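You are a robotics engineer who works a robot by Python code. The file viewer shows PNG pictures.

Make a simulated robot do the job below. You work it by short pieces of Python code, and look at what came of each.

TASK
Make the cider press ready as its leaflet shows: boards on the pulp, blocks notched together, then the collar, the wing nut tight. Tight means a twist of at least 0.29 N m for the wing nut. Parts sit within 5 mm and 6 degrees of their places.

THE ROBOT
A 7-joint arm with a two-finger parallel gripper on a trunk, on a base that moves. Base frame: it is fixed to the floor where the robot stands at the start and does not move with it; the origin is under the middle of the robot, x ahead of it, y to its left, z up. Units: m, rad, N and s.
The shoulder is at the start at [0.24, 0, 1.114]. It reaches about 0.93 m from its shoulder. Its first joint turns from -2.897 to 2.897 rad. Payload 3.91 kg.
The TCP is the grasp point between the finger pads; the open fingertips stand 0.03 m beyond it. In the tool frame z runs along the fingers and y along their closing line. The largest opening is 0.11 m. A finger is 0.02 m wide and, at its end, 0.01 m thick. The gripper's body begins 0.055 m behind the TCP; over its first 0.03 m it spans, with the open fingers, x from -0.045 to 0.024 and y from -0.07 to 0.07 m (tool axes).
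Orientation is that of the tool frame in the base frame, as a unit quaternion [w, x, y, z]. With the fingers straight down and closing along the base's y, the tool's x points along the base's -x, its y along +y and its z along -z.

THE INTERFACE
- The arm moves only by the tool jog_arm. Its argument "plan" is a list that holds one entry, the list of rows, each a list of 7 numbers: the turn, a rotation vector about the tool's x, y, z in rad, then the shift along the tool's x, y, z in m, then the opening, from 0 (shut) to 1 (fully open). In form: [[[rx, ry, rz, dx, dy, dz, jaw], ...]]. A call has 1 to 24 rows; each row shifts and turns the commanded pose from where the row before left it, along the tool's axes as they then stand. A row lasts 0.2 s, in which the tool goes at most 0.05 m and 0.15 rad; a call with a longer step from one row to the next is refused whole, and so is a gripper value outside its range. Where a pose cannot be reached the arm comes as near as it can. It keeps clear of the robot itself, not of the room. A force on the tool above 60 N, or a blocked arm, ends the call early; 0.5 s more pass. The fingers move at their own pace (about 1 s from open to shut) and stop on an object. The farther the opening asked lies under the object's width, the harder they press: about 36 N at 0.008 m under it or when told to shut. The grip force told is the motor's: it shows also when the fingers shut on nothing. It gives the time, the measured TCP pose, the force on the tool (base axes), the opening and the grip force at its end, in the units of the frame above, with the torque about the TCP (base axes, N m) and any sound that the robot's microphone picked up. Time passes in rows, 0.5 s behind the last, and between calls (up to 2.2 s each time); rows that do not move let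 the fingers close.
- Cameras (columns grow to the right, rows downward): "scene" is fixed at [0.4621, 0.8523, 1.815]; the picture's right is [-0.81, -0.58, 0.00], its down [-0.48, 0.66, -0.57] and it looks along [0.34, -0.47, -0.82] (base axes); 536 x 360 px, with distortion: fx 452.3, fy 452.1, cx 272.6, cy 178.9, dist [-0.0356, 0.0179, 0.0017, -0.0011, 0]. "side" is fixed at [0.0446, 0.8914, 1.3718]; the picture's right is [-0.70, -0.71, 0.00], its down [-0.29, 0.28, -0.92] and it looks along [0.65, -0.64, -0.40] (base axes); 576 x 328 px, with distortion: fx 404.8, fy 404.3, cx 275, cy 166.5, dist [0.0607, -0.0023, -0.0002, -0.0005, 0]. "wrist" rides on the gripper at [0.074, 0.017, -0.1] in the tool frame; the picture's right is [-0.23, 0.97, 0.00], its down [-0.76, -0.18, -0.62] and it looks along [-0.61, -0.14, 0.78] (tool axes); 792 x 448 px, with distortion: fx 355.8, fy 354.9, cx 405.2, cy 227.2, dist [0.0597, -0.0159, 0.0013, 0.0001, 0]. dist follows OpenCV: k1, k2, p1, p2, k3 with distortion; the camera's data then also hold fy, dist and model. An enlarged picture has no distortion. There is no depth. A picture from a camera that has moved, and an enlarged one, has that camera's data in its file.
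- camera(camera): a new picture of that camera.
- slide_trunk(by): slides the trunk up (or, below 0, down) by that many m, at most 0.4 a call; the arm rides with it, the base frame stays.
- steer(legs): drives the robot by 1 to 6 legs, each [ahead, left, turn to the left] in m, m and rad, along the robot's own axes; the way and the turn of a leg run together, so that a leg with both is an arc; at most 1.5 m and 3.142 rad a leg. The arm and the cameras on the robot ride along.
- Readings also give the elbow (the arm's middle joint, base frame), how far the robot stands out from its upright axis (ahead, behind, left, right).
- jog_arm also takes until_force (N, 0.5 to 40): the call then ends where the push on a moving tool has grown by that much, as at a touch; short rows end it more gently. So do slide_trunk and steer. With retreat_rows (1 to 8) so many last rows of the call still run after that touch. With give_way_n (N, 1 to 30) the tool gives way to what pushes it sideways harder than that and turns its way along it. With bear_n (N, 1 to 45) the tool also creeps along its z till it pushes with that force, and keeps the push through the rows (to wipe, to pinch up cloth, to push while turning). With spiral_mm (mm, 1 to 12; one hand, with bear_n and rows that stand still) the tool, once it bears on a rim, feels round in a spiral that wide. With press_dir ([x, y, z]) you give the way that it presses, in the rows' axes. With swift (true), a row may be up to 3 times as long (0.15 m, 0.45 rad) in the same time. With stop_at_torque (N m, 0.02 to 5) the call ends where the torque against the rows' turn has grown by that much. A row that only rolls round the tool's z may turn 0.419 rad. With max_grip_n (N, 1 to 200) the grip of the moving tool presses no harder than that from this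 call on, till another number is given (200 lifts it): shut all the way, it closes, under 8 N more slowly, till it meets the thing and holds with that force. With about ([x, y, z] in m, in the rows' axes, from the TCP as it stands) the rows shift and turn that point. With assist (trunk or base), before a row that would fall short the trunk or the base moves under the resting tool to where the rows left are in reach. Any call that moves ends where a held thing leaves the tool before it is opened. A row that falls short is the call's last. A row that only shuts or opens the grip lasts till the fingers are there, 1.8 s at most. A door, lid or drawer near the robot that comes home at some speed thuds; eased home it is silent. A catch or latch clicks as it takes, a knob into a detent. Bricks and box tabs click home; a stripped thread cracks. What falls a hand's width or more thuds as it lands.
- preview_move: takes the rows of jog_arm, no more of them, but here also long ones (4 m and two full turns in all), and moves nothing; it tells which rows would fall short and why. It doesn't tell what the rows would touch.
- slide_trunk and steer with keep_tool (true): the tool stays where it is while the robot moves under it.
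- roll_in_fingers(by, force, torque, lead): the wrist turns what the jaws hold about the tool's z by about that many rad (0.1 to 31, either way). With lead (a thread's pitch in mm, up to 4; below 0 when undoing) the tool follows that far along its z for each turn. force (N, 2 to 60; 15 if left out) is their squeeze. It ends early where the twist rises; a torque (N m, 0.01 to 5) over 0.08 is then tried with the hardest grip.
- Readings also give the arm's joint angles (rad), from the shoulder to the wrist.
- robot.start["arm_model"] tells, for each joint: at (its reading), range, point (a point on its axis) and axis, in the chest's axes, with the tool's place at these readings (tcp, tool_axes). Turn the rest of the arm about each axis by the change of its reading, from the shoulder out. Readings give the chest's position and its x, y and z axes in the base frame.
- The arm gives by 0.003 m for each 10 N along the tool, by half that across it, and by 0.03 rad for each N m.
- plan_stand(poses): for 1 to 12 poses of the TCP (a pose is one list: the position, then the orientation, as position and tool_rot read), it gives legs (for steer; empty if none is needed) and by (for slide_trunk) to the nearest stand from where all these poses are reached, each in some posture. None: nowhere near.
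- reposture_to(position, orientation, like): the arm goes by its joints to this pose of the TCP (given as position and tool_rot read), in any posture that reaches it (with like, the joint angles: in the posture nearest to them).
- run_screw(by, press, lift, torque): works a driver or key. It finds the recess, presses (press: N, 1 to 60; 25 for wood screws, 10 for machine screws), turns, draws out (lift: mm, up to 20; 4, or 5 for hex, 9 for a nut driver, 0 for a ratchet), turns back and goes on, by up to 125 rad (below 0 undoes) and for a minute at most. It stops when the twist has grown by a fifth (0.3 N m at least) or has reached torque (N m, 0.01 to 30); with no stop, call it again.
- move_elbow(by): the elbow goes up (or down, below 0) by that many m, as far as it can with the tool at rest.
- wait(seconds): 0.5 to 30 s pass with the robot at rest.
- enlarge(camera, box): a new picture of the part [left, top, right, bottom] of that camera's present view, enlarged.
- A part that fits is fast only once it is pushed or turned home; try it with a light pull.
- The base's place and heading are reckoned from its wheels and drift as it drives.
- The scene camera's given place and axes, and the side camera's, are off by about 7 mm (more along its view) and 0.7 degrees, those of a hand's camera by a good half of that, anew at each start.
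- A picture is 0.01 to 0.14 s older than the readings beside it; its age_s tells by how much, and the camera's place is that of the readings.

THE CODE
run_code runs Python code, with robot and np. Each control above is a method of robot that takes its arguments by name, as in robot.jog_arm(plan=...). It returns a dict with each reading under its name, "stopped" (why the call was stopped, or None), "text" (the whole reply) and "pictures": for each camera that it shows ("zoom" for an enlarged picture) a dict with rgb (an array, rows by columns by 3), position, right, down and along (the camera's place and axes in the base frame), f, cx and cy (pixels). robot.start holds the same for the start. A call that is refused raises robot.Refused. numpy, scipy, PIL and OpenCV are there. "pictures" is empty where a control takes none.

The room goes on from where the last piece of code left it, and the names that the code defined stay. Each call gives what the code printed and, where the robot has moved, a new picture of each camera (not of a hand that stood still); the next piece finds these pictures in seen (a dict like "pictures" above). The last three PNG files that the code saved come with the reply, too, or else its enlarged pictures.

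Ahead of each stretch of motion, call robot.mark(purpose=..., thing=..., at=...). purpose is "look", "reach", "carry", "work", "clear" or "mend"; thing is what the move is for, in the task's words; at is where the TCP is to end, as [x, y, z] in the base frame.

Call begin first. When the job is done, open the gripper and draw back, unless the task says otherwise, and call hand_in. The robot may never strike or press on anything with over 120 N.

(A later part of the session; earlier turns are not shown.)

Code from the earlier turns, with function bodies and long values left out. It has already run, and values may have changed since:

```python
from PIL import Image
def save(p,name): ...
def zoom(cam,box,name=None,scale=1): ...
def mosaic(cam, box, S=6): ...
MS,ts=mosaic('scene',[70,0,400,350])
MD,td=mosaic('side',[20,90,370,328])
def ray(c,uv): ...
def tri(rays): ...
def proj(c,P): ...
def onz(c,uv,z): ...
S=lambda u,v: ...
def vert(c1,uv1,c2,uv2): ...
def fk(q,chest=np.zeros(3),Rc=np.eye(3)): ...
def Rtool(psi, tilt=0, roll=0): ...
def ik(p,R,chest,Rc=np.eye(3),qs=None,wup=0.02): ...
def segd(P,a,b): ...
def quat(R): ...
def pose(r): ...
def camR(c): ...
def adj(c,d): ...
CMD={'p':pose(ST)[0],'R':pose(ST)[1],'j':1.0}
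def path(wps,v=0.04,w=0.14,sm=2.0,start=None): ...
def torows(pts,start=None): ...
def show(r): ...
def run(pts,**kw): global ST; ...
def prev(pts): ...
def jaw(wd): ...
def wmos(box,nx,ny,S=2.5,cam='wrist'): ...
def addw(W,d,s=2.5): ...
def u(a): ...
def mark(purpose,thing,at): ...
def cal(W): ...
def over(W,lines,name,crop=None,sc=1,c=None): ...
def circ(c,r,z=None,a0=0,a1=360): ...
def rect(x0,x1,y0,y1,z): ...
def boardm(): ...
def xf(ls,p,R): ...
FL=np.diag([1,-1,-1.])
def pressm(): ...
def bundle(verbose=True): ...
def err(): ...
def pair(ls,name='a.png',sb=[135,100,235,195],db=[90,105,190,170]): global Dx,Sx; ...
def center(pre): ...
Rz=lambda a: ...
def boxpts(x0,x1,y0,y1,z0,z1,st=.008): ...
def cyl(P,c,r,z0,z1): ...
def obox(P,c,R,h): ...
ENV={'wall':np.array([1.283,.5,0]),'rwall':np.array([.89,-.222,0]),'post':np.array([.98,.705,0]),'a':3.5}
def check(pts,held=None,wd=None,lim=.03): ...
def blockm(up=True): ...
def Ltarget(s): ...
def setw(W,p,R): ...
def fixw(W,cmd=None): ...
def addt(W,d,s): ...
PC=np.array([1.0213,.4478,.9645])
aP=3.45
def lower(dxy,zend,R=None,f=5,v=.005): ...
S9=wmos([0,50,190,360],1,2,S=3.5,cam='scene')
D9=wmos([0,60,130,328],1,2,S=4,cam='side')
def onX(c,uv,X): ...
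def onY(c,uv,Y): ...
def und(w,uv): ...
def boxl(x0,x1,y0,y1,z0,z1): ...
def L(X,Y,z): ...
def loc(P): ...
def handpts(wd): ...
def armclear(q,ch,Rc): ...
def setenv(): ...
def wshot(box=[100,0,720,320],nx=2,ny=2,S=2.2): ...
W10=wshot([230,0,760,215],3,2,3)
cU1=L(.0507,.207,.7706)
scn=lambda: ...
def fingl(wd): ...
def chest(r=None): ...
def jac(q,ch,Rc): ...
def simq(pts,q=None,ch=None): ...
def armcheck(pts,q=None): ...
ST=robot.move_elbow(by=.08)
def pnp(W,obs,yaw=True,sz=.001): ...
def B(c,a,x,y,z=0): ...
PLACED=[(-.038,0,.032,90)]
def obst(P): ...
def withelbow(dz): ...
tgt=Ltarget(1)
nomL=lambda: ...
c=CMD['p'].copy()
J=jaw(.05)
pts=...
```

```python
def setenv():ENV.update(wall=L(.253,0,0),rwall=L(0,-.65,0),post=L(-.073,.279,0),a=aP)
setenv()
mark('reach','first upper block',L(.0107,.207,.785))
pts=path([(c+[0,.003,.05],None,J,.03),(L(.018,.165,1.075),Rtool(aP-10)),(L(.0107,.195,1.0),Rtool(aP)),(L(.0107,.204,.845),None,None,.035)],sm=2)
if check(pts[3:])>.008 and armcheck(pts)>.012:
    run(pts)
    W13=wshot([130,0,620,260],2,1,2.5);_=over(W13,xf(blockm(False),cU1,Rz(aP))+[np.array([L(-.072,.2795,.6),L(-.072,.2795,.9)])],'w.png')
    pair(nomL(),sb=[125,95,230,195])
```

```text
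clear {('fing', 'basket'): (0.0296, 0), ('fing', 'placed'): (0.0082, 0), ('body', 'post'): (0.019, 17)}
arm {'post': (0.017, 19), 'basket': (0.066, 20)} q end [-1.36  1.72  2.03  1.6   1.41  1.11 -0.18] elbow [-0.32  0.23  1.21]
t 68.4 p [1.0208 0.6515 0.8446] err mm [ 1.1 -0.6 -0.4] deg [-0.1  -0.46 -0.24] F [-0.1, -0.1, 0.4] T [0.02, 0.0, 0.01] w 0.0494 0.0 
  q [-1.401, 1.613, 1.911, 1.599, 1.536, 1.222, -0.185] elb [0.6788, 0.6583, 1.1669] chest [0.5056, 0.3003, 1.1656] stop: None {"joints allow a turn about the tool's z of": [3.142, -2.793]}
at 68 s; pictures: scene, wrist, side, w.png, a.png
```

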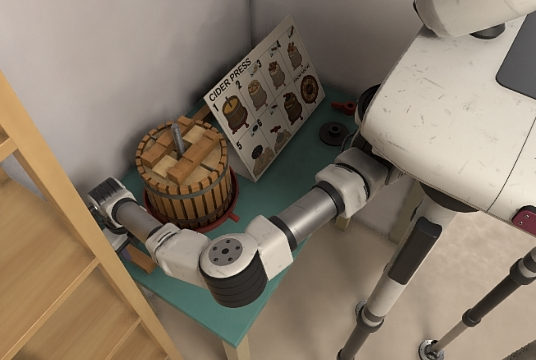

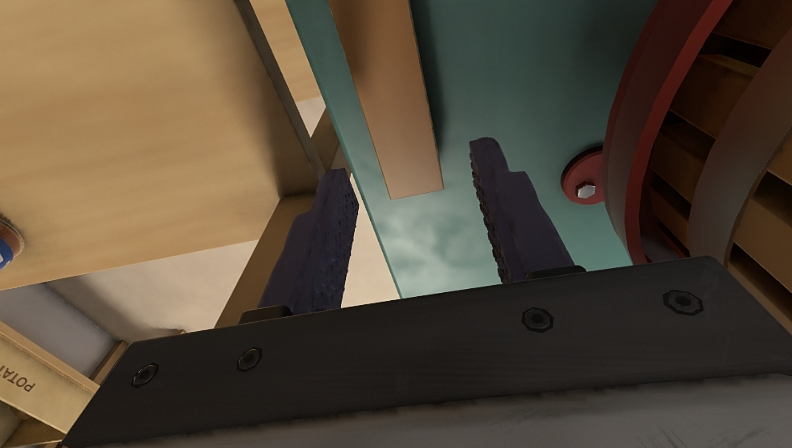

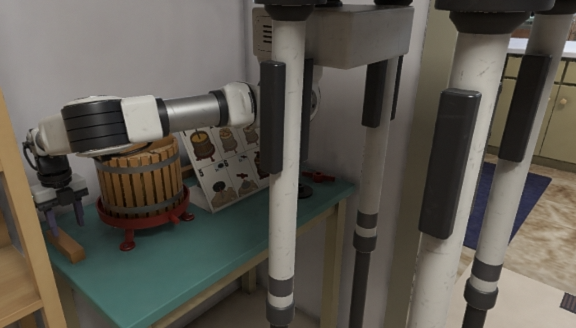

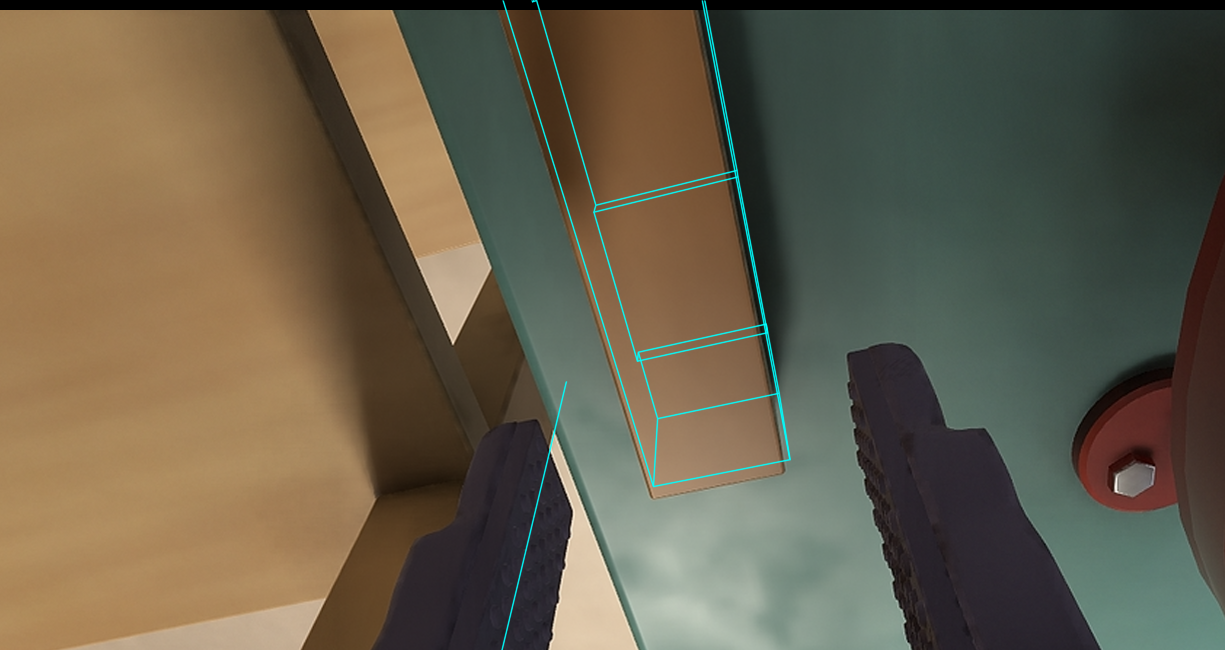

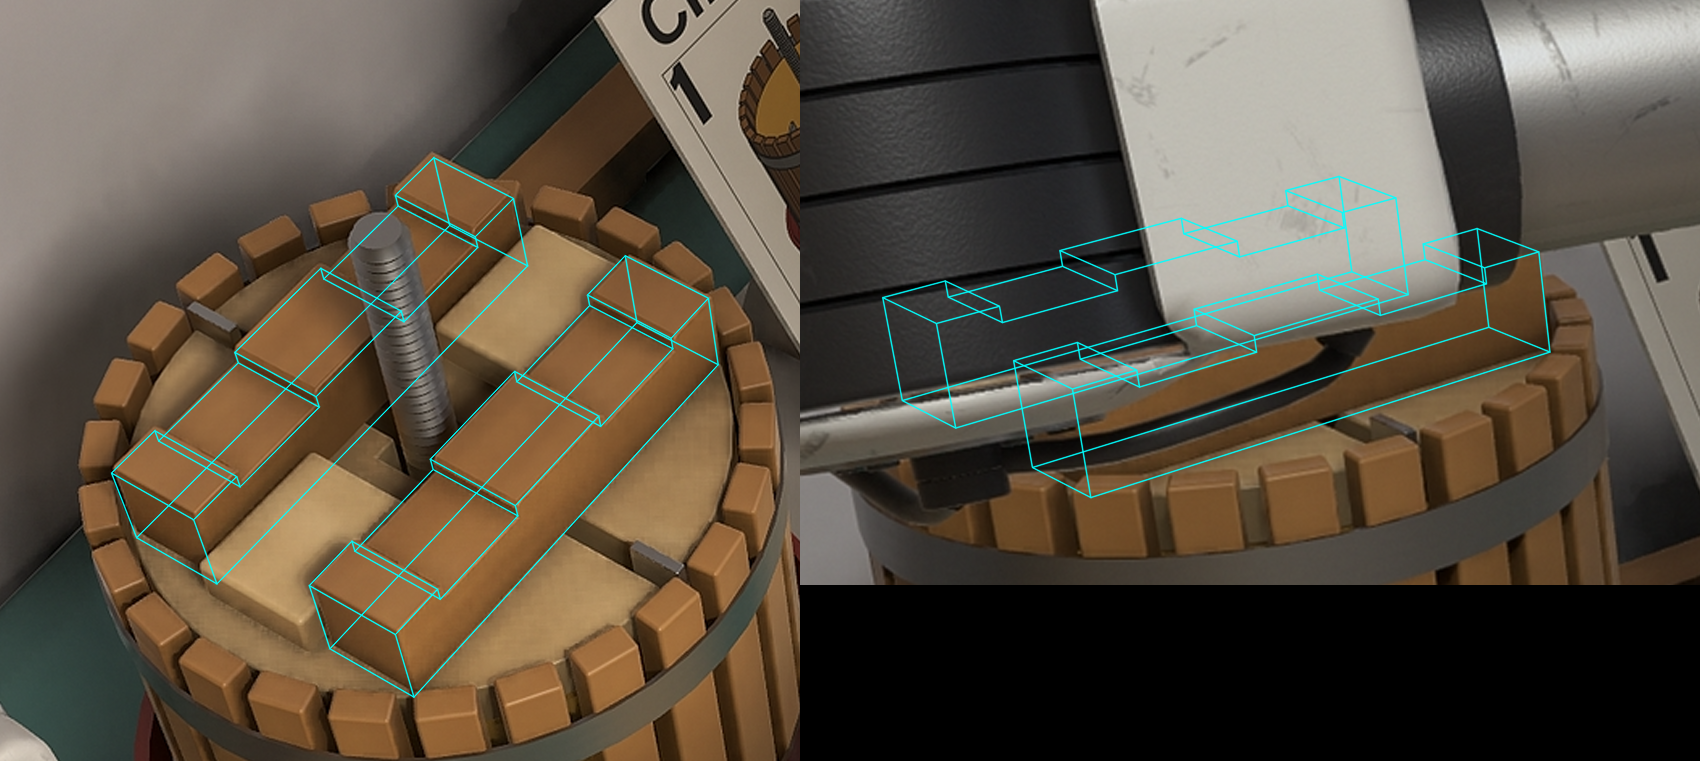

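```python
x=pnp(W13,[(B(cU1,aP,-.0745,.0155),(652,498)),(B(cU1,aP,-.0745,-.0155),(784,473))],yaw=False)
g=L(.0082,.2078,.785);Rg=Rtool(aP+.2)
pts=path([(g,Rg)],v=.02);pts+=[(g,Rg,pts[-1][2]),(g,Rg,0.)]
if armcheck(pts)>.01:
    run(pts)
    offH=np.array([.04,0,.0148]);held=boxpts(-.075,.075,-.016,.016,0,.032)+offH
    def Utarget(s):return L(-offH[0],s*.038,PC[2]+.016+.054+offH[2])
    tgt=Utarget(1);h=tgt+[0,0,.017]
    pts=path([(L(.005,.198,.87),None),(L(-.01,.18,1.07),None),(L(-.035,.1,1.09),None),(h+[0,.012,.014],None),(h,None,None,.015)],sm=2)
    if abs(ST['grip_width']-.0315)<.002 and check(pts,held,.032)>.004 and armcheck(pts)>.01 and prev(pts):
        mark('carry','first upper block',tgt);run(pts)
        p,R=CMD['p'],CMD['R'];ls=xf(blockm(False),p+R@offH,R@FL);pair(ls,sb=[125,95,230,195])
        W14=wshot([230,0,792,290],2,2,2.5);_=over(W14,ls+[circ(PC,.0068,1.0816)]+nomL(),'w.png')
```

```text
tool off (press axes) mm [ 3.6 -1.4 -0.2] deg [-0. -0.  0.] res [ 1.  0. -0. -0.]
arm {'basket': (0.051, 4), 'post': (0.013, 4)} q end [-1.38  1.53  1.98  1.53  1.6   1.16 -0.18] elbow [-0.32  0.23  1.14]
t 70.8 p [1.0182 0.6565 0.7853] err mm [1.2 0.8 0.3] deg [-0.1  -0.46 -0.44] F [-0.3, 0.4, 0.7] T [0.02, -0.05, -0.05] w 0.031 36.0 
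  q [-1.377, 1.527, 1.983, 1.529, 1.6, 1.15, -0.168] elb [0.6838, 0.6568, 1.1348] chest [0.5056, 0.3003, 1.1656] stop: None {'mean force': [-0.09, 0.14, -0.01], "joints allow a turn about the tool's z of": [3.142, -2.793]}
clear {('body', 'basket'): (0.0267, 4), ('body', 'post'): (0.0155, 0), ('held', 'placed'): (0.007, 13), ('fing', 'screw'): (0.0207, 13), ('held', 'screw'): (0.0131, 13), ('fing', 'placed'): (0.0238, 13)}
arm {'basket': (0.051, 0), 'post': (0.014, 0)} q end [-1.48  2.    1.52  2.07  1.17  1.41 -0.58] elbow [-0.36  0.21  1.32]
14 rows: every row is in reach
t 73.9 p [0.9776 0.4843 1.0677] err mm [-1.5  1.   1.4] deg [ 0.01 -0.34 -0.44] F [0.0, 1.5, -0.7] T [0.02, 0.04, 0.01] w 0.031 35.8 
  q [-1.475, 1.864, 1.442, 2.08, 1.255, 1.532, -0.62] elb [0.6539, 0.6479, 1.2721] chest [0.5052, 0.3015, 1.1649] stop: None {"joints allow a turn about the tool's z of": [3.665, -0.873]}
at 74 s; pictures: scene, wrist, side, a.png, w.png
```

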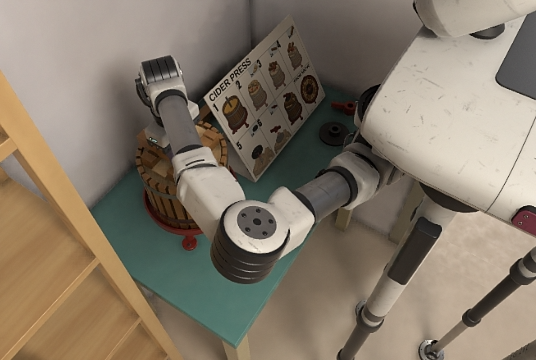

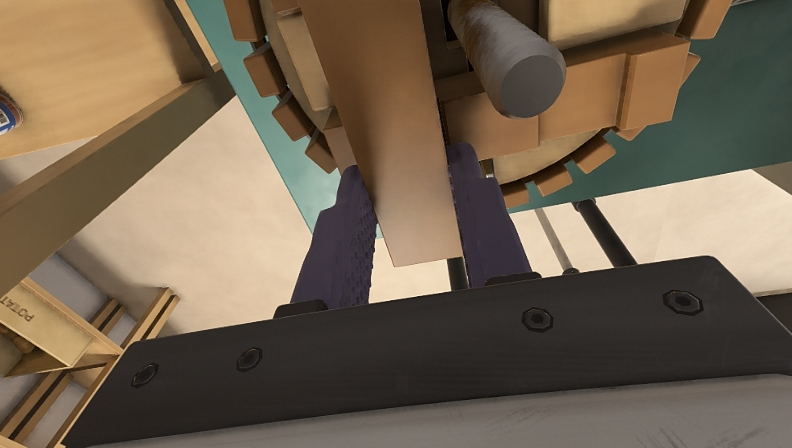

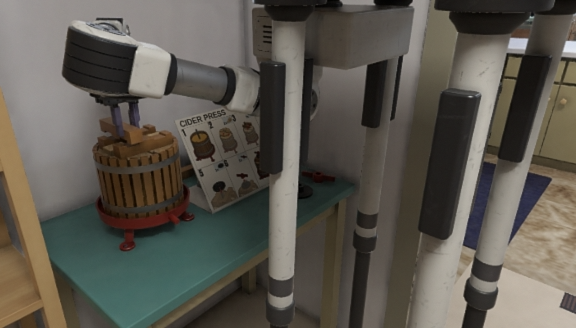

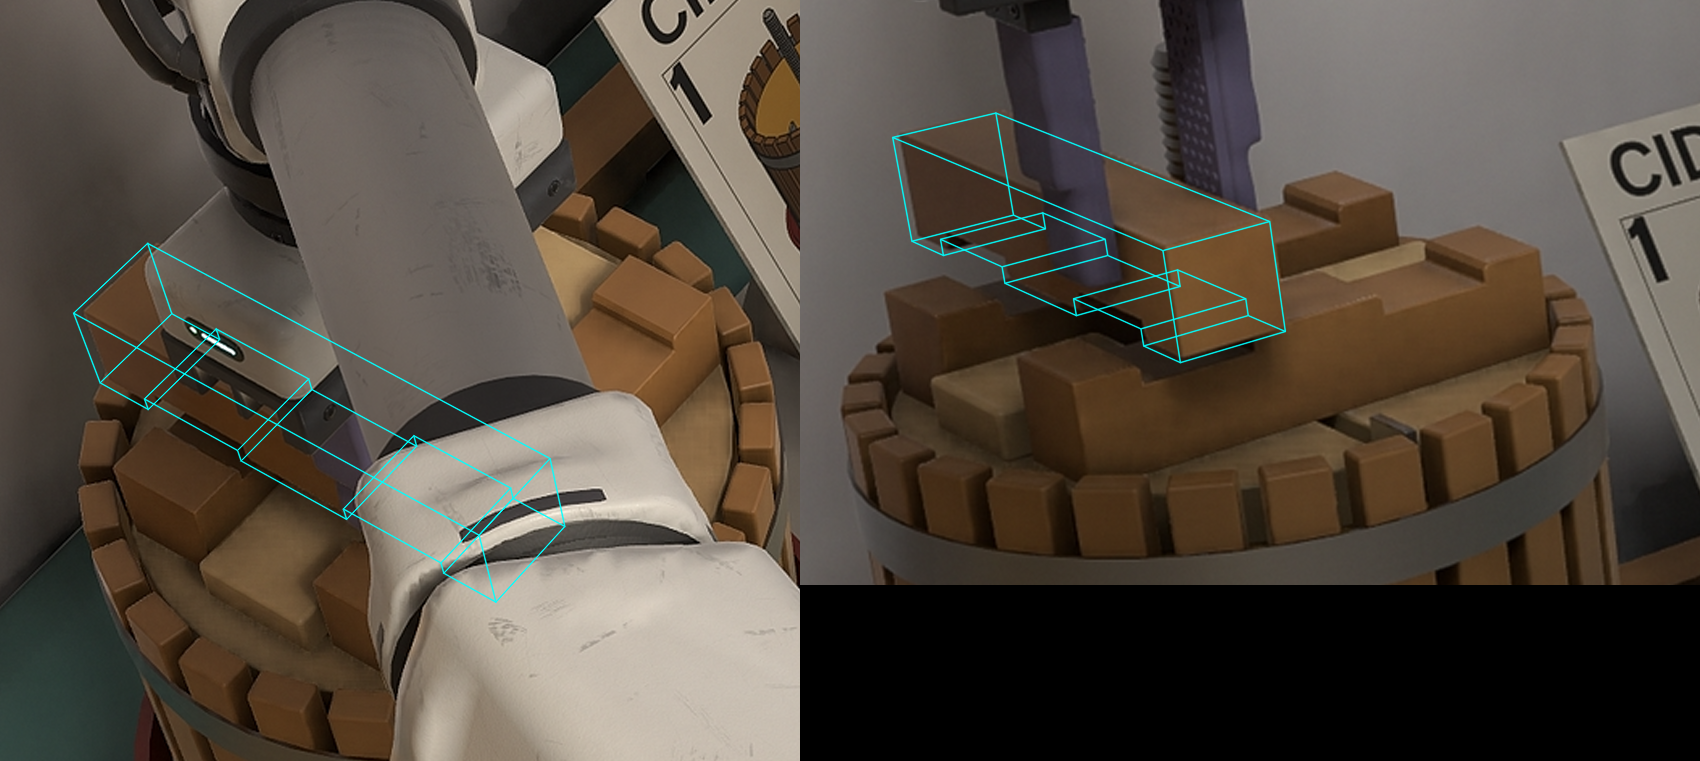

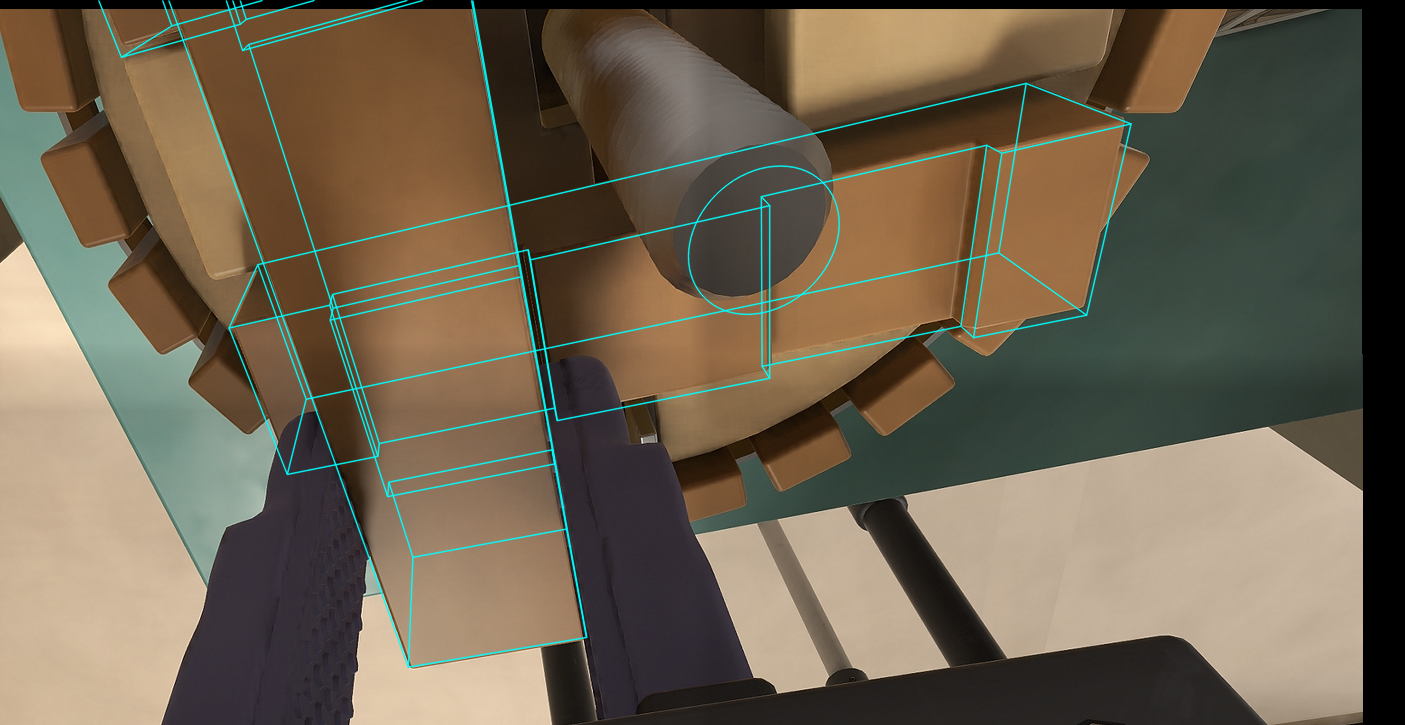

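```python
cLa=L(-.038,0,PC[2]+.048)
x=pnp(W14,[(np.r_[PC[:2],1.0816],(748,221)),(B(cLa,aP,.0155,-.0745),(1124,120)),(B(cLa,aP,-.0155,-.0745),(1083,306)),(B(cLa,aP,-.0155,-.0195),(768,371))],sz=.002)
lower([.0013,.0004],tgt[2]-.005,Rtool(aP+.3));print(tgt)
nomU=lambda s:xf(blockm(False),L(0,s*.038,PC[2]+.070),Rz(aP))
pair(nomU(1),sb=[125,95,230,195])
```

```text
tool off (press axes) mm [-2.2 -1.1 -0.4] deg [ 0.12 -0.12  0.09] res [ 3.  3.  1. -3. -1. -1. -7. -2.]
t 75.8 p [0.9795 0.4832 1.0489] err mm [-0.9 -0.5  4.6] deg [-0.1  -0.46 -0.54] F [0.2, -0.7, -0.1] T [-0.02, 0.0, 0.02] w 0.031 36.1 
  q [-1.466, 1.845, 1.482, 2.089, 1.293, 1.504, -0.627] elb [0.6596, 0.6517, 1.267] chest [0.505, 0.3014, 1.1649] stop: stopped in row 6: the force on the tool changed by as much as was asked; the commanded pose now lies on the row's line, as far along as the tool got {"joints allow a turn about the tool's z of": [3.665, -1.222], 'stopped in row 6': "the force on the tool changed by as much as was asked; the commanded pose now lies on the row's line, as far along as the tool got"}
[0.9791 0.4833 1.0493]
at 76 s; pictures: scene, wrist, side, a.png
```

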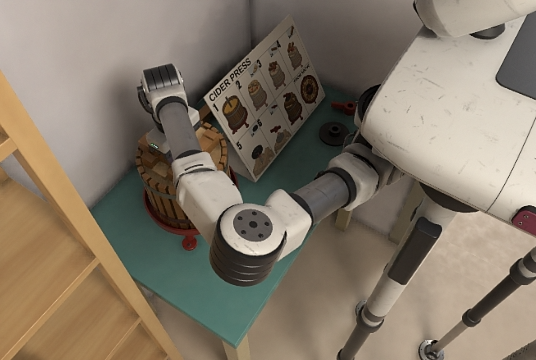

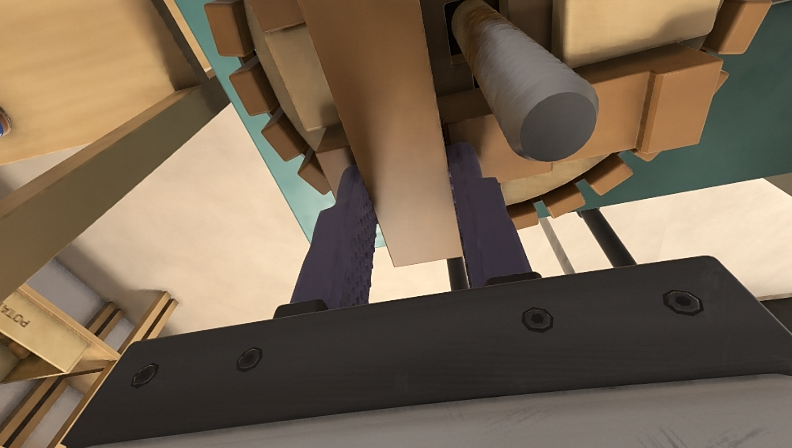

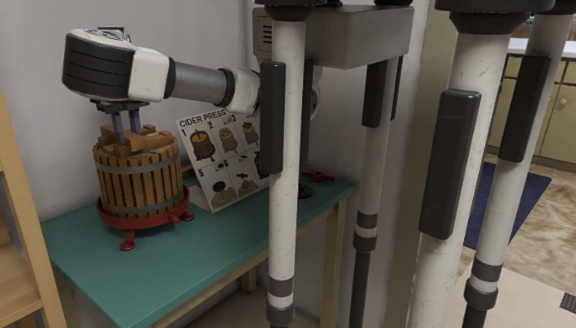

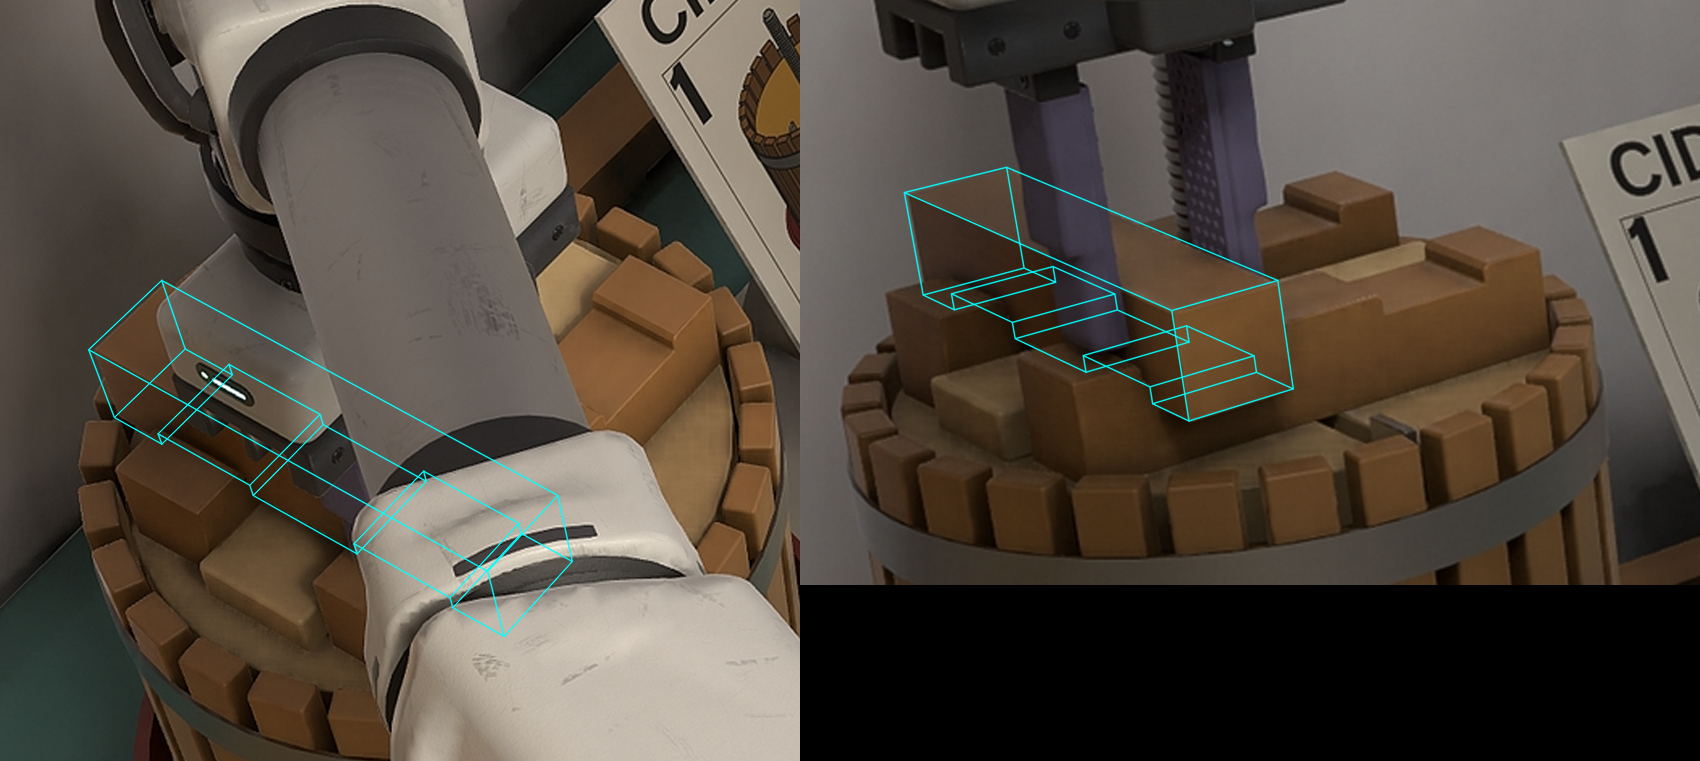

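```python
aU2=aP+90-3.3
cU2=L(.1835,-.306,.7706)
def bright(W,g):V=dict(W);V['rgb']=(255*(W['rgb']/255.)**g).astype(np.uint8);return V
a=over(bright(MS,.7),xf(blockm(False),cU2,Rz(aU2)),None,[660,560,980,860],3);b=over(bright(MD,.5),xf(blockm(False),cU2,Rz(aU2)),None,[880,400,1130,650],3.6)
Image.fromarray(np.concatenate([a,b],1)).save('a.png')
print(onY(cal(MD),(1038,578),-.3),loc(onz(cal(MD),(1038,578),.742)),loc(onz(cal(MD),(1038,566),.742)))
```

```text
[ 0.1688 -0.3     0.6909] [ 0.085  -0.2398  0.742 ] [ 0.0973 -0.2494  0.742 ]
at 76 s; pictures: a.png
```

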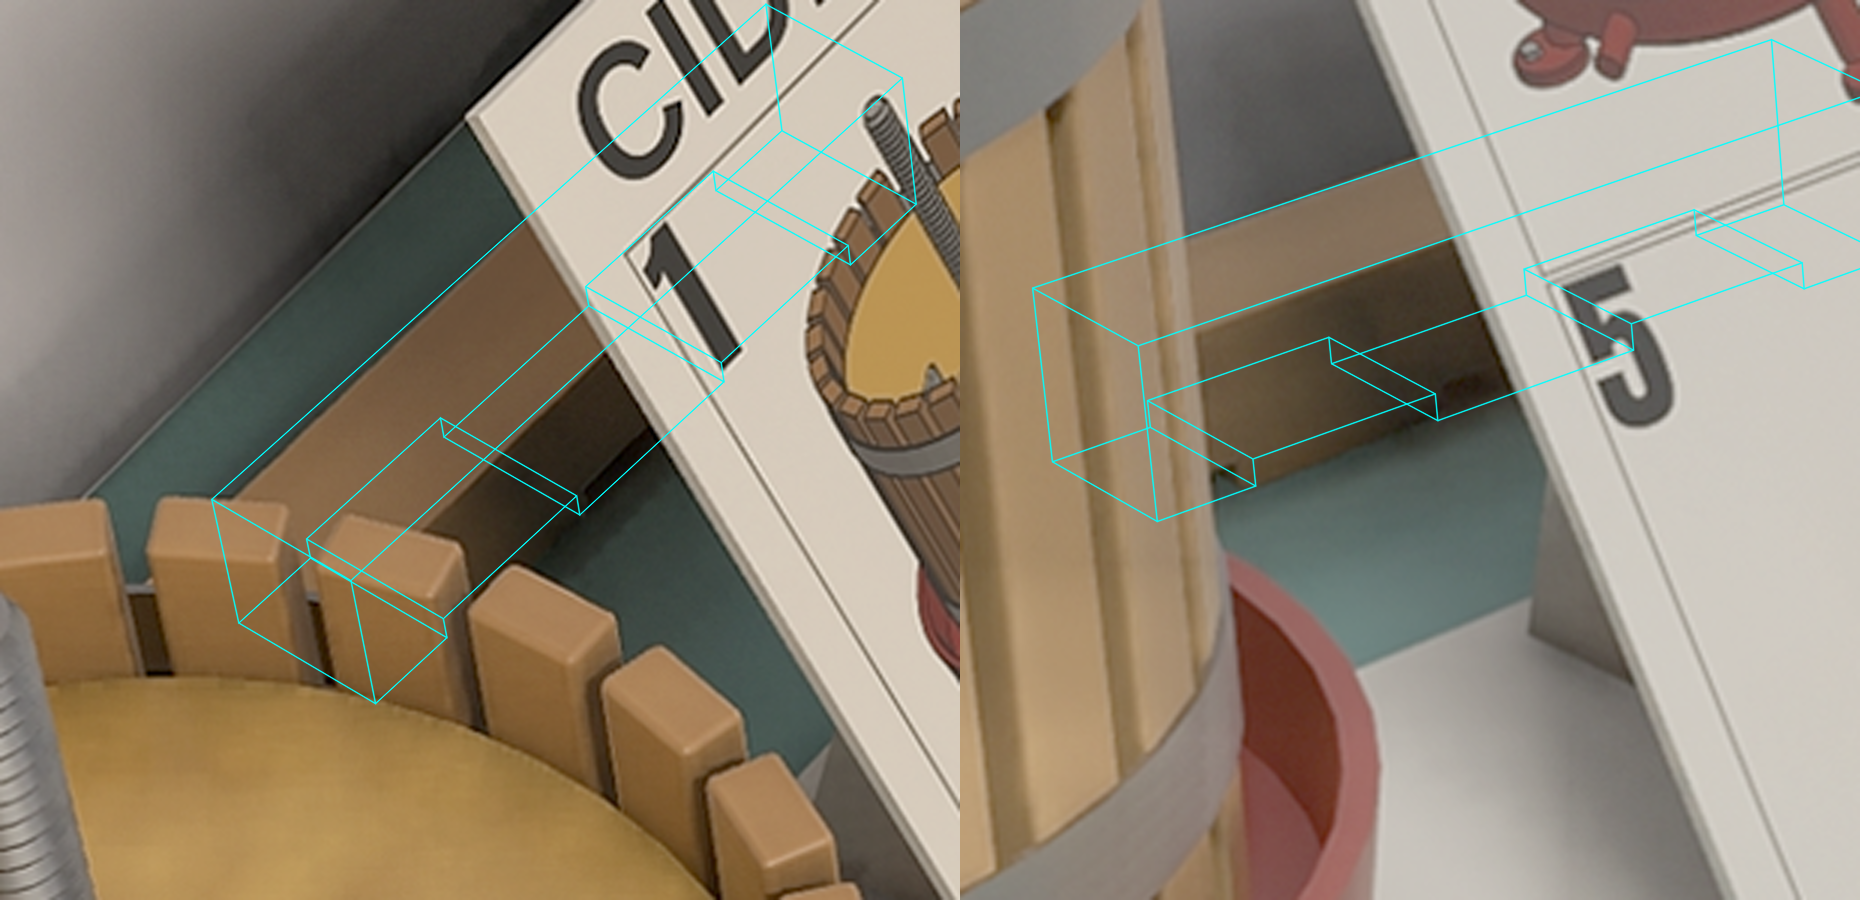

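```python
cU2=L(.1845,-.268,.7706);aU2=aP+90-2.5
PLACED.append((0,.038,.054,0))
c=CMD['p'].copy();J=jaw(.05)
mark('clear','first upper block',c+[0,0,.08])
run([(c,CMD['R'],J)])
for psi in(aU2-180,aU2):
  for off in(.03,.045):
    g=cU2-u(psi)*off;g[2]=.785;print('psi',psi,off,loc(g))
    pts=path([(c+[0,0,.085],None,J,.035),(L(.1,loc(g)[1]+.06,1.125),Rtool(psi*.85)),(np.r_[g[:2],1.06]-u(aP)*.012,Rtool(psi)),(np.r_[g[:2],.9]-u(aP)*.004,None,None,.035),(g,None)],sm=2)
    check(pts[2:]);armcheck(pts);armcheck(pts,withelbow(.07))
```

```text
t 76.5 p [0.9795 0.4832 1.0489] err mm [-0.9 -0.5  0.5] deg [ 0.01 -0.34  0.15] F [0.5, 0.5, 0.5] T [0.01, 0.0, 0.01] w 0.0501 0.1 
  q [-1.466, 1.845, 1.484, 2.089, 1.293, 1.504, -0.635] elb [0.6539, 0.649, 1.2674] chest [0.505, 0.3014, 1.1649] stop: None {'mean force': [0.03, 0.09, 0.01], "joints allow a turn about the tool's z of": [3.665, -1.222]}
psi -89.05 0.03 [ 0.1858 -0.238   0.785 ]
clear {('fing', 'screw'): (0.0183, 0), ('fing', 'placed'): (0.0103, 0), ('body', 'wall'): (0.0102, 22), ('fing', 'wall'): (0.0268, 22)}
arm {'wall': (0.02, 24), 'screw': (-0.029, 22), 'placed': (-0.016, 24), 'basket': (0.002, 24), 'leaf': (0.015, 24)} q end [-0.38  1.38  1.79  1.13  1.65  1.3   0.83] elbow [-0.08 -0.02  1.09]
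arm {'wall': (0.02, 24), 'screw': (-0.022, 24), 'leaf': (0.022, 24), 'placed': (0.0, 24), 'basket': (0.017, 24)} q end [-0.36  1.46  1.91  1.13  1.53  1.22  0.83] elbow [-0.08 -0.02  1.11]
psi -89.05 0.045 [ 0.1865 -0.223   0.785 ]
clear {('fing', 'screw'): (0.0183, 0), ('fing', 'placed'): (0.0104, 0), ('body', 'wall'): (0.0095, 22), ('fing', 'wall'): (0.0261, 22)}
arm {'wall': (0.02, 23), 'screw': (-0.035, 22), 'placed': (-0.021, 24), 'basket': (0.001, 24), 'leaf': (0.021, 24)} q end [-0.41  1.38  1.78  1.14  1.66  1.3   0.85] elbow [-0.09 -0.01  1.09]
arm {'wall': (0.02, 23), 'screw': (-0.029, 24), 'placed': (-0.006, 24), 'leaf': (0.027, 24), 'basket': (0.017, 24)} q end [-0.39  1.46  1.91  1.14  1.53  1.22  0.84] elbow [-0.08 -0.01  1.11]
psi 90.95 0.03 [ 0.1832 -0.298   0.785 ]
clear {('fing', 'screw'): (0.0172, 1), ('fing', 'placed'): (0.0101, 0), ('body', 'wall'): (0.0128, 21), ('cam', 'wall'): (0.0254, 21), ('fing', 'wall'): (0.0294, 21)}
arm {'wall': (0.023, 22), 'screw': (0.044, 23), 'leaf': (0.025, 23), 'placed': (0.058, 23), 'basket': (0.064, 23)} q end [-0.17  1.58  2.14  1.05  1.26  1.09 -2.34] elbow [-0.06 -0.09  1.15]
arm {'wall': (0.023, 22), 'screw': (0.045, 23), 'leaf': (0.025, 23), 'placed': (0.059, 23), 'basket': (0.065, 23)} q end [-0.16  1.58  2.15  1.05  1.25  1.08 -2.34] elbow [-0.06 -0.09  1.15]
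psi 90.95 0.045 [ 0.1825 -0.313   0.785 ]
clear {('fing', 'screw'): (0.0173, 1), ('fing', 'placed'): (0.0101, 0), ('body', 'wall'): (0.0135, 21), ('cam', 'wall'): (0.0261, 21)}
arm {'wall': (0.024, 22), 'screw': (0.051, 23), 'leaf': (0.024, 23), 'placed': (0.061, 23), 'basket': (0.069, 23)} q end [-0.13  1.57  2.14  1.03  1.25  1.09 -2.35] elbow [-0.06 -0.1   1.15]
arm {'wall': (0.024, 22), 'screw': (0.052, 23), 'leaf': (0.024, 23), 'placed': (0.062, 23)} q end [-0.13  1.58  2.15  1.03  1.24  1.09 -2.35] elbow [-0.06 -0.1   1.15]
at 77 s; pictures: scene, wrist, side
```

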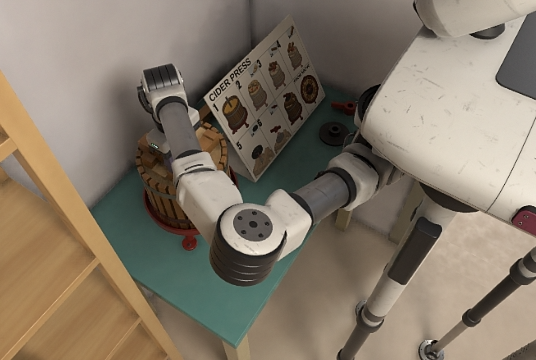

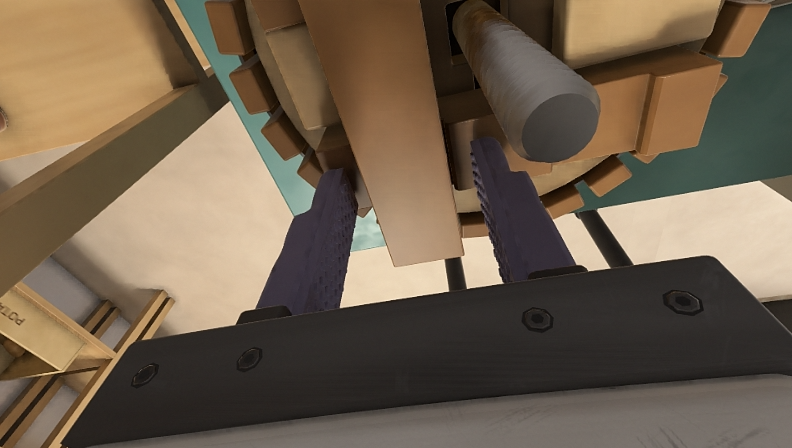

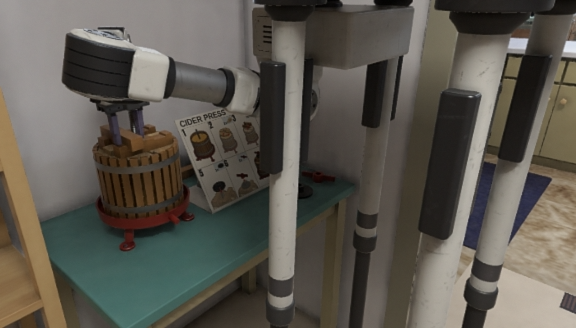

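```python
psi=aU2;g=cU2-u(psi)*.045;g[2]=.785
pts=path([(c+[0,0,.085],None,J,.035),(L(.1,-.22,1.125),Rtool(psi*.85)),(np.r_[g[:2],1.07]-u(aP)*.014,Rtool(psi)),(np.r_[g[:2],.9]-u(aP)*.004,None,None,.035)],sm=2)
if check(pts[2:])>.008 and armcheck(pts)>.02 and prev(pts):
    mark('reach','second upper block',g);run(pts)
    W15=wshot([170,0,660,260],2,1,2.5);_=over(W15,xf(blockm(False),cU2,Rz(aU2)),'w.png')
    armcheck(path([(g,None)],v=.02))
```

```text
clear {('fing', 'screw'): (0.017, 1), ('fing', 'placed'): (0.0101, 0), ('body', 'wall'): (0.0175, 19)}
arm {'wall': (0.028, 20)} q end [-0.2   1.77  2.06  1.18  1.18  1.21 -2.39] elbow [-0.07 -0.07  1.22]
22 rows: every row is in reach
t 81.3 p [1.217  0.1442 0.9003] err mm [-1.3 -2.   0.3] deg [ 0.08 -0.24 -0.3 ] F [0.5, 0.1, 0.1] T [0.01, 0.0, -0.03] w 0.0501 0.0 
  q [-0.262, 1.637, 1.84, 1.196, 1.41, 1.346, -2.433] elb [0.9567, 0.3863, 1.1783] chest [0.505, 0.3014, 1.1651] stop: None {"joints allow a turn about the tool's z of": [5.411, -0.524]}
arm {'screw': (0.018, 6), 'wall': (0.024, 5), 'leaf': (0.001, 7), 'placed': (0.027, 7), 'basket': (0.04, 7)} q end [-0.19  1.46  1.92  1.03  1.48  1.21 -2.38] elbow [-0.07 -0.08  1.11]
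at 81 s; pictures: scene, wrist, side, w.png
```

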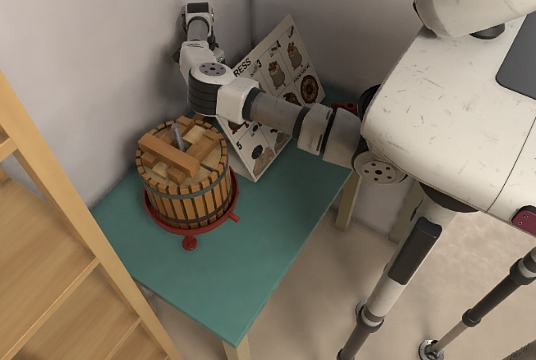

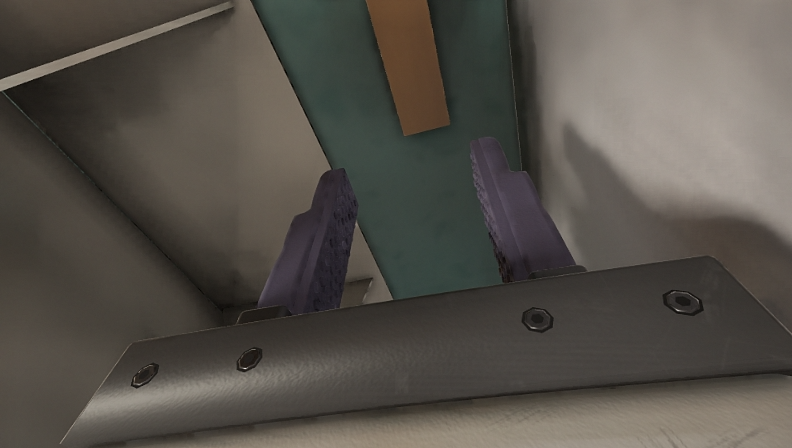

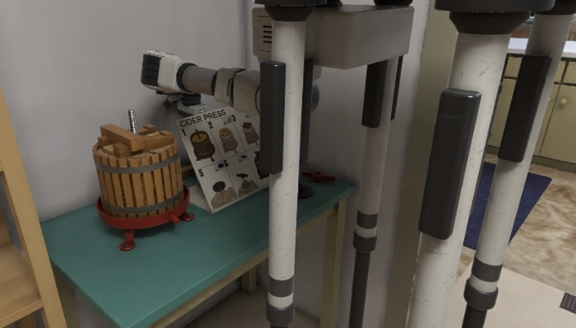

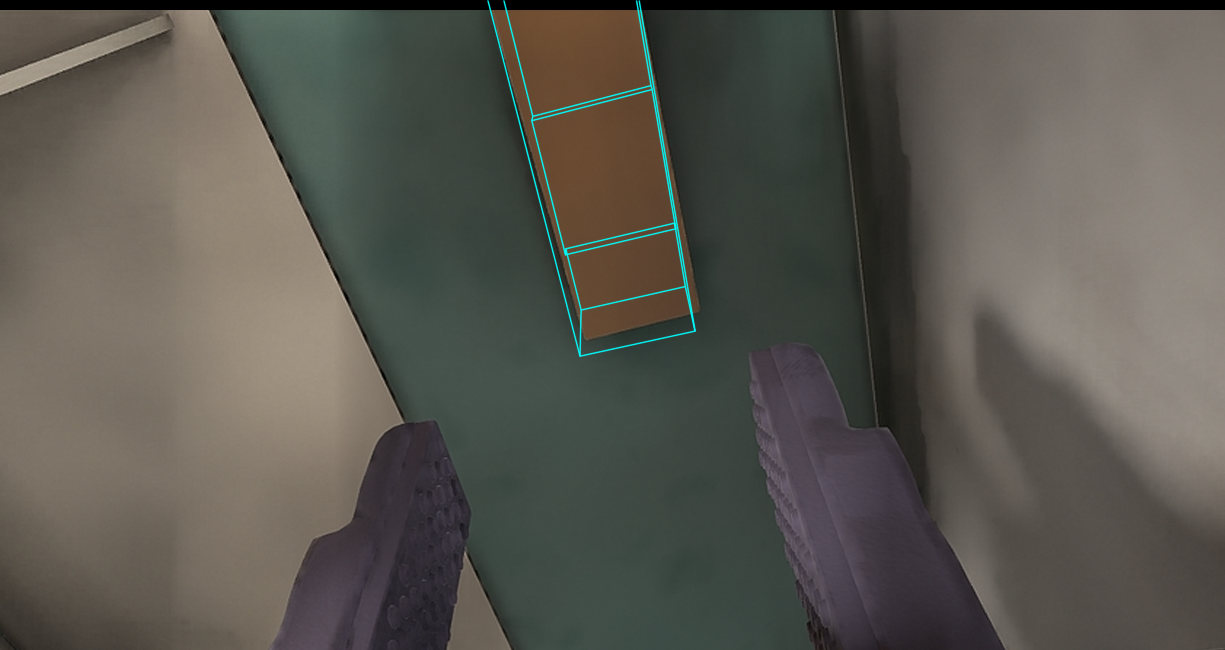

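```python
cw=cal(W15);e1,e2,t1,t2=[onz(cw,uv,.7706) for uv in[(585,340),(700,311),(495,11),(643,11)]]
d=(t1-e1)/np.linalg.norm(t1-e1)+(t2-e2)/np.linalg.norm(t2-e2);aU2=np.degrees(np.arctan2(d[1],d[0]));cU2=(e1+e2)/2+u(aU2)*.0748;print(aU2-aP,loc(cU2),np.linalg.norm(e1-e2))
ST=robot.move_elbow(by=.075);show(ST)
g=cU2-u(aU2)*.045-u(aP)*.0008;g[2]=.785
pts=path([(g,Rtool(aU2))],v=.025);armcheck(pts);check(pts)
```

```text
88.76563175353265 [ 0.1854 -0.2636  0.7706] 0.031755227787117125
t 82.4 p [1.2165 0.1462 0.8996] err mm [-1.8  0.  -0.4] deg [ 0.08 -0.24 -0.3 ] F [0.1, 0.8, -0.4] T [0.05, 0.04, 0.01] w 0.0501 0.0 
  q [-0.145, 1.864, 2.238, 1.197, 1.0, 1.108, -2.337] elb [0.9546, 0.3508, 1.2524] chest [0.5048, 0.3012, 1.165] stop: None {}
arm {'wall': (0.022, 6), 'leaf': (0.039, 6)} q end [-0.08  1.65  2.31  1.03  1.06  1.   -2.32] elbow [-0.06 -0.11  1.17]
clear {('body', 'wall'): (0.0128, 6), ('cam', 'wall'): (0.0271, 6), ('fing', 'wall'): (0.0292, 6)}
at 82 s; pictures: scene, wrist, side
```

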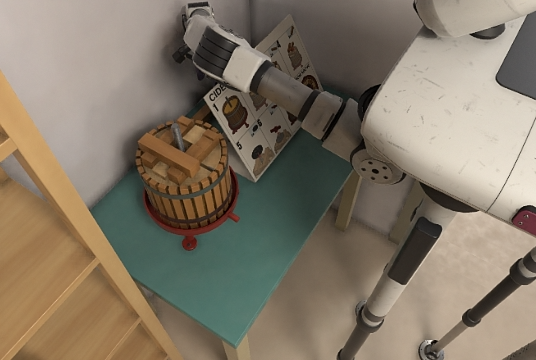

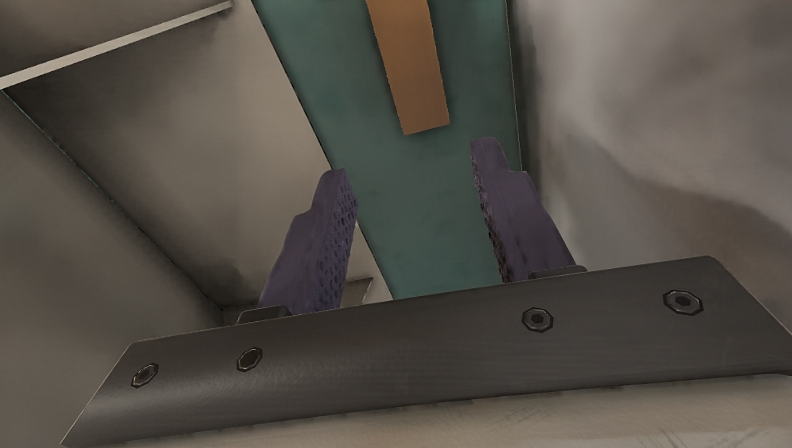

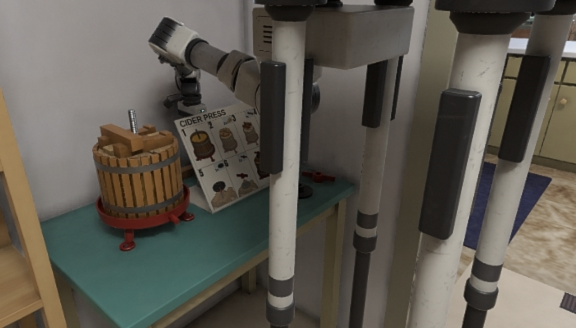

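```python
Rg=Rtool(aU2);pts+=[(g,Rg,pts[-1][2]),(g,Rg,0.)]
run(pts)
offH=np.array([.045,0,.0148]);held=boxpts(-.075,.075,-.016,.016,0,.032)+offH
W16=wshot([300,100,560,290],1,1,3);_=over(W16,xf(blockm(False),CMD['p']+CMD['R']@offH,CMD['R']@FL),'b.png')
tgt=Utarget(-1);h=tgt+[0,0,.017]
pts=path([(g+[-.005,0,.07],None),(L(.168,-.3,1.085),None),(L(.03,-.19,1.095),Rtool(32)),(L(-.04,-.1,1.088),Rtool(aP+.2)),(h+[0,-.012,.012],None),(h,None,None,.015)],sm=2)
if abs(ST['grip_width']-.0315)<.002 and check(pts,held,.032)>.004 and armcheck(pts)>.015 and prev(pts):
    mark('carry','second upper block',tgt);run(pts)
    p,R=CMD['p'],CMD['R'];ls=xf(blockm(False),p+R@offH,R@FL);pair(ls,sb=[125,95,230,195])
    W17=wshot([100,0,662,290],2,2,2.5);_=over(W17,ls+[circ(PC,.0068,1.0816)]+nomL()[14:]+nomU(1),'w.png')
```

```text
t 85.3 p [1.2226 0.1499 0.7854] err mm [-0.6 -0.9  0.4] deg [ 0.09 -0.24 -0.11] F [-0.1, -0.2, 0.4] T [0.12, -0.02, 0.0] w 0.0313 36.0 
  q [-0.122, 1.604, 2.21, 1.04, 1.185, 1.051, -2.353] elb [0.9612, 0.3434, 1.1597] chest [0.5048, 0.3007, 1.1673] stop: None {'mean force': [0.15, -0.09, 0.25], "joints allow a turn about the tool's z of": [5.411, -0.698]}
clear {('body', 'wall'): (0.0131, 0), ('cam', 'wall'): (0.0274, 0), ('held', 'placed'): (0.007, 22), ('held', 'screw'): (0.0128, 22), ('fing', 'screw'): (0.0258, 22), ('fing', 'placed'): (0.0238, 22)}
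arm {'screw': (0.062, 0), 'leaf': (0.039, 0), 'wall': (0.023, 0)} q end [-1.35  2.02  1.5   2.16  1.16  1.38 -0.79] elbow [-0.32  0.19  1.33]
23 rows: every row is in reach
t 90.1 p [0.9778 0.4079 1.0651] err mm [-0.9  0.7 -1.2] deg [ 0.11  0.   -0.21] F [0.6, 0.1, -0.8] T [-0.03, 0.06, 0.0] w 0.0313 36.0 
  q [-1.316, 1.754, 1.367, 2.166, 1.306, 1.635, -0.88] elb [0.7074, 0.6458, 1.238] chest [0.5055, 0.3, 1.166] stop: None {"joints allow a turn about the tool's z of": [3.84, -2.094]}
at 90 s; pictures: scene, wrist, side, b.png, a.png, w.png
```

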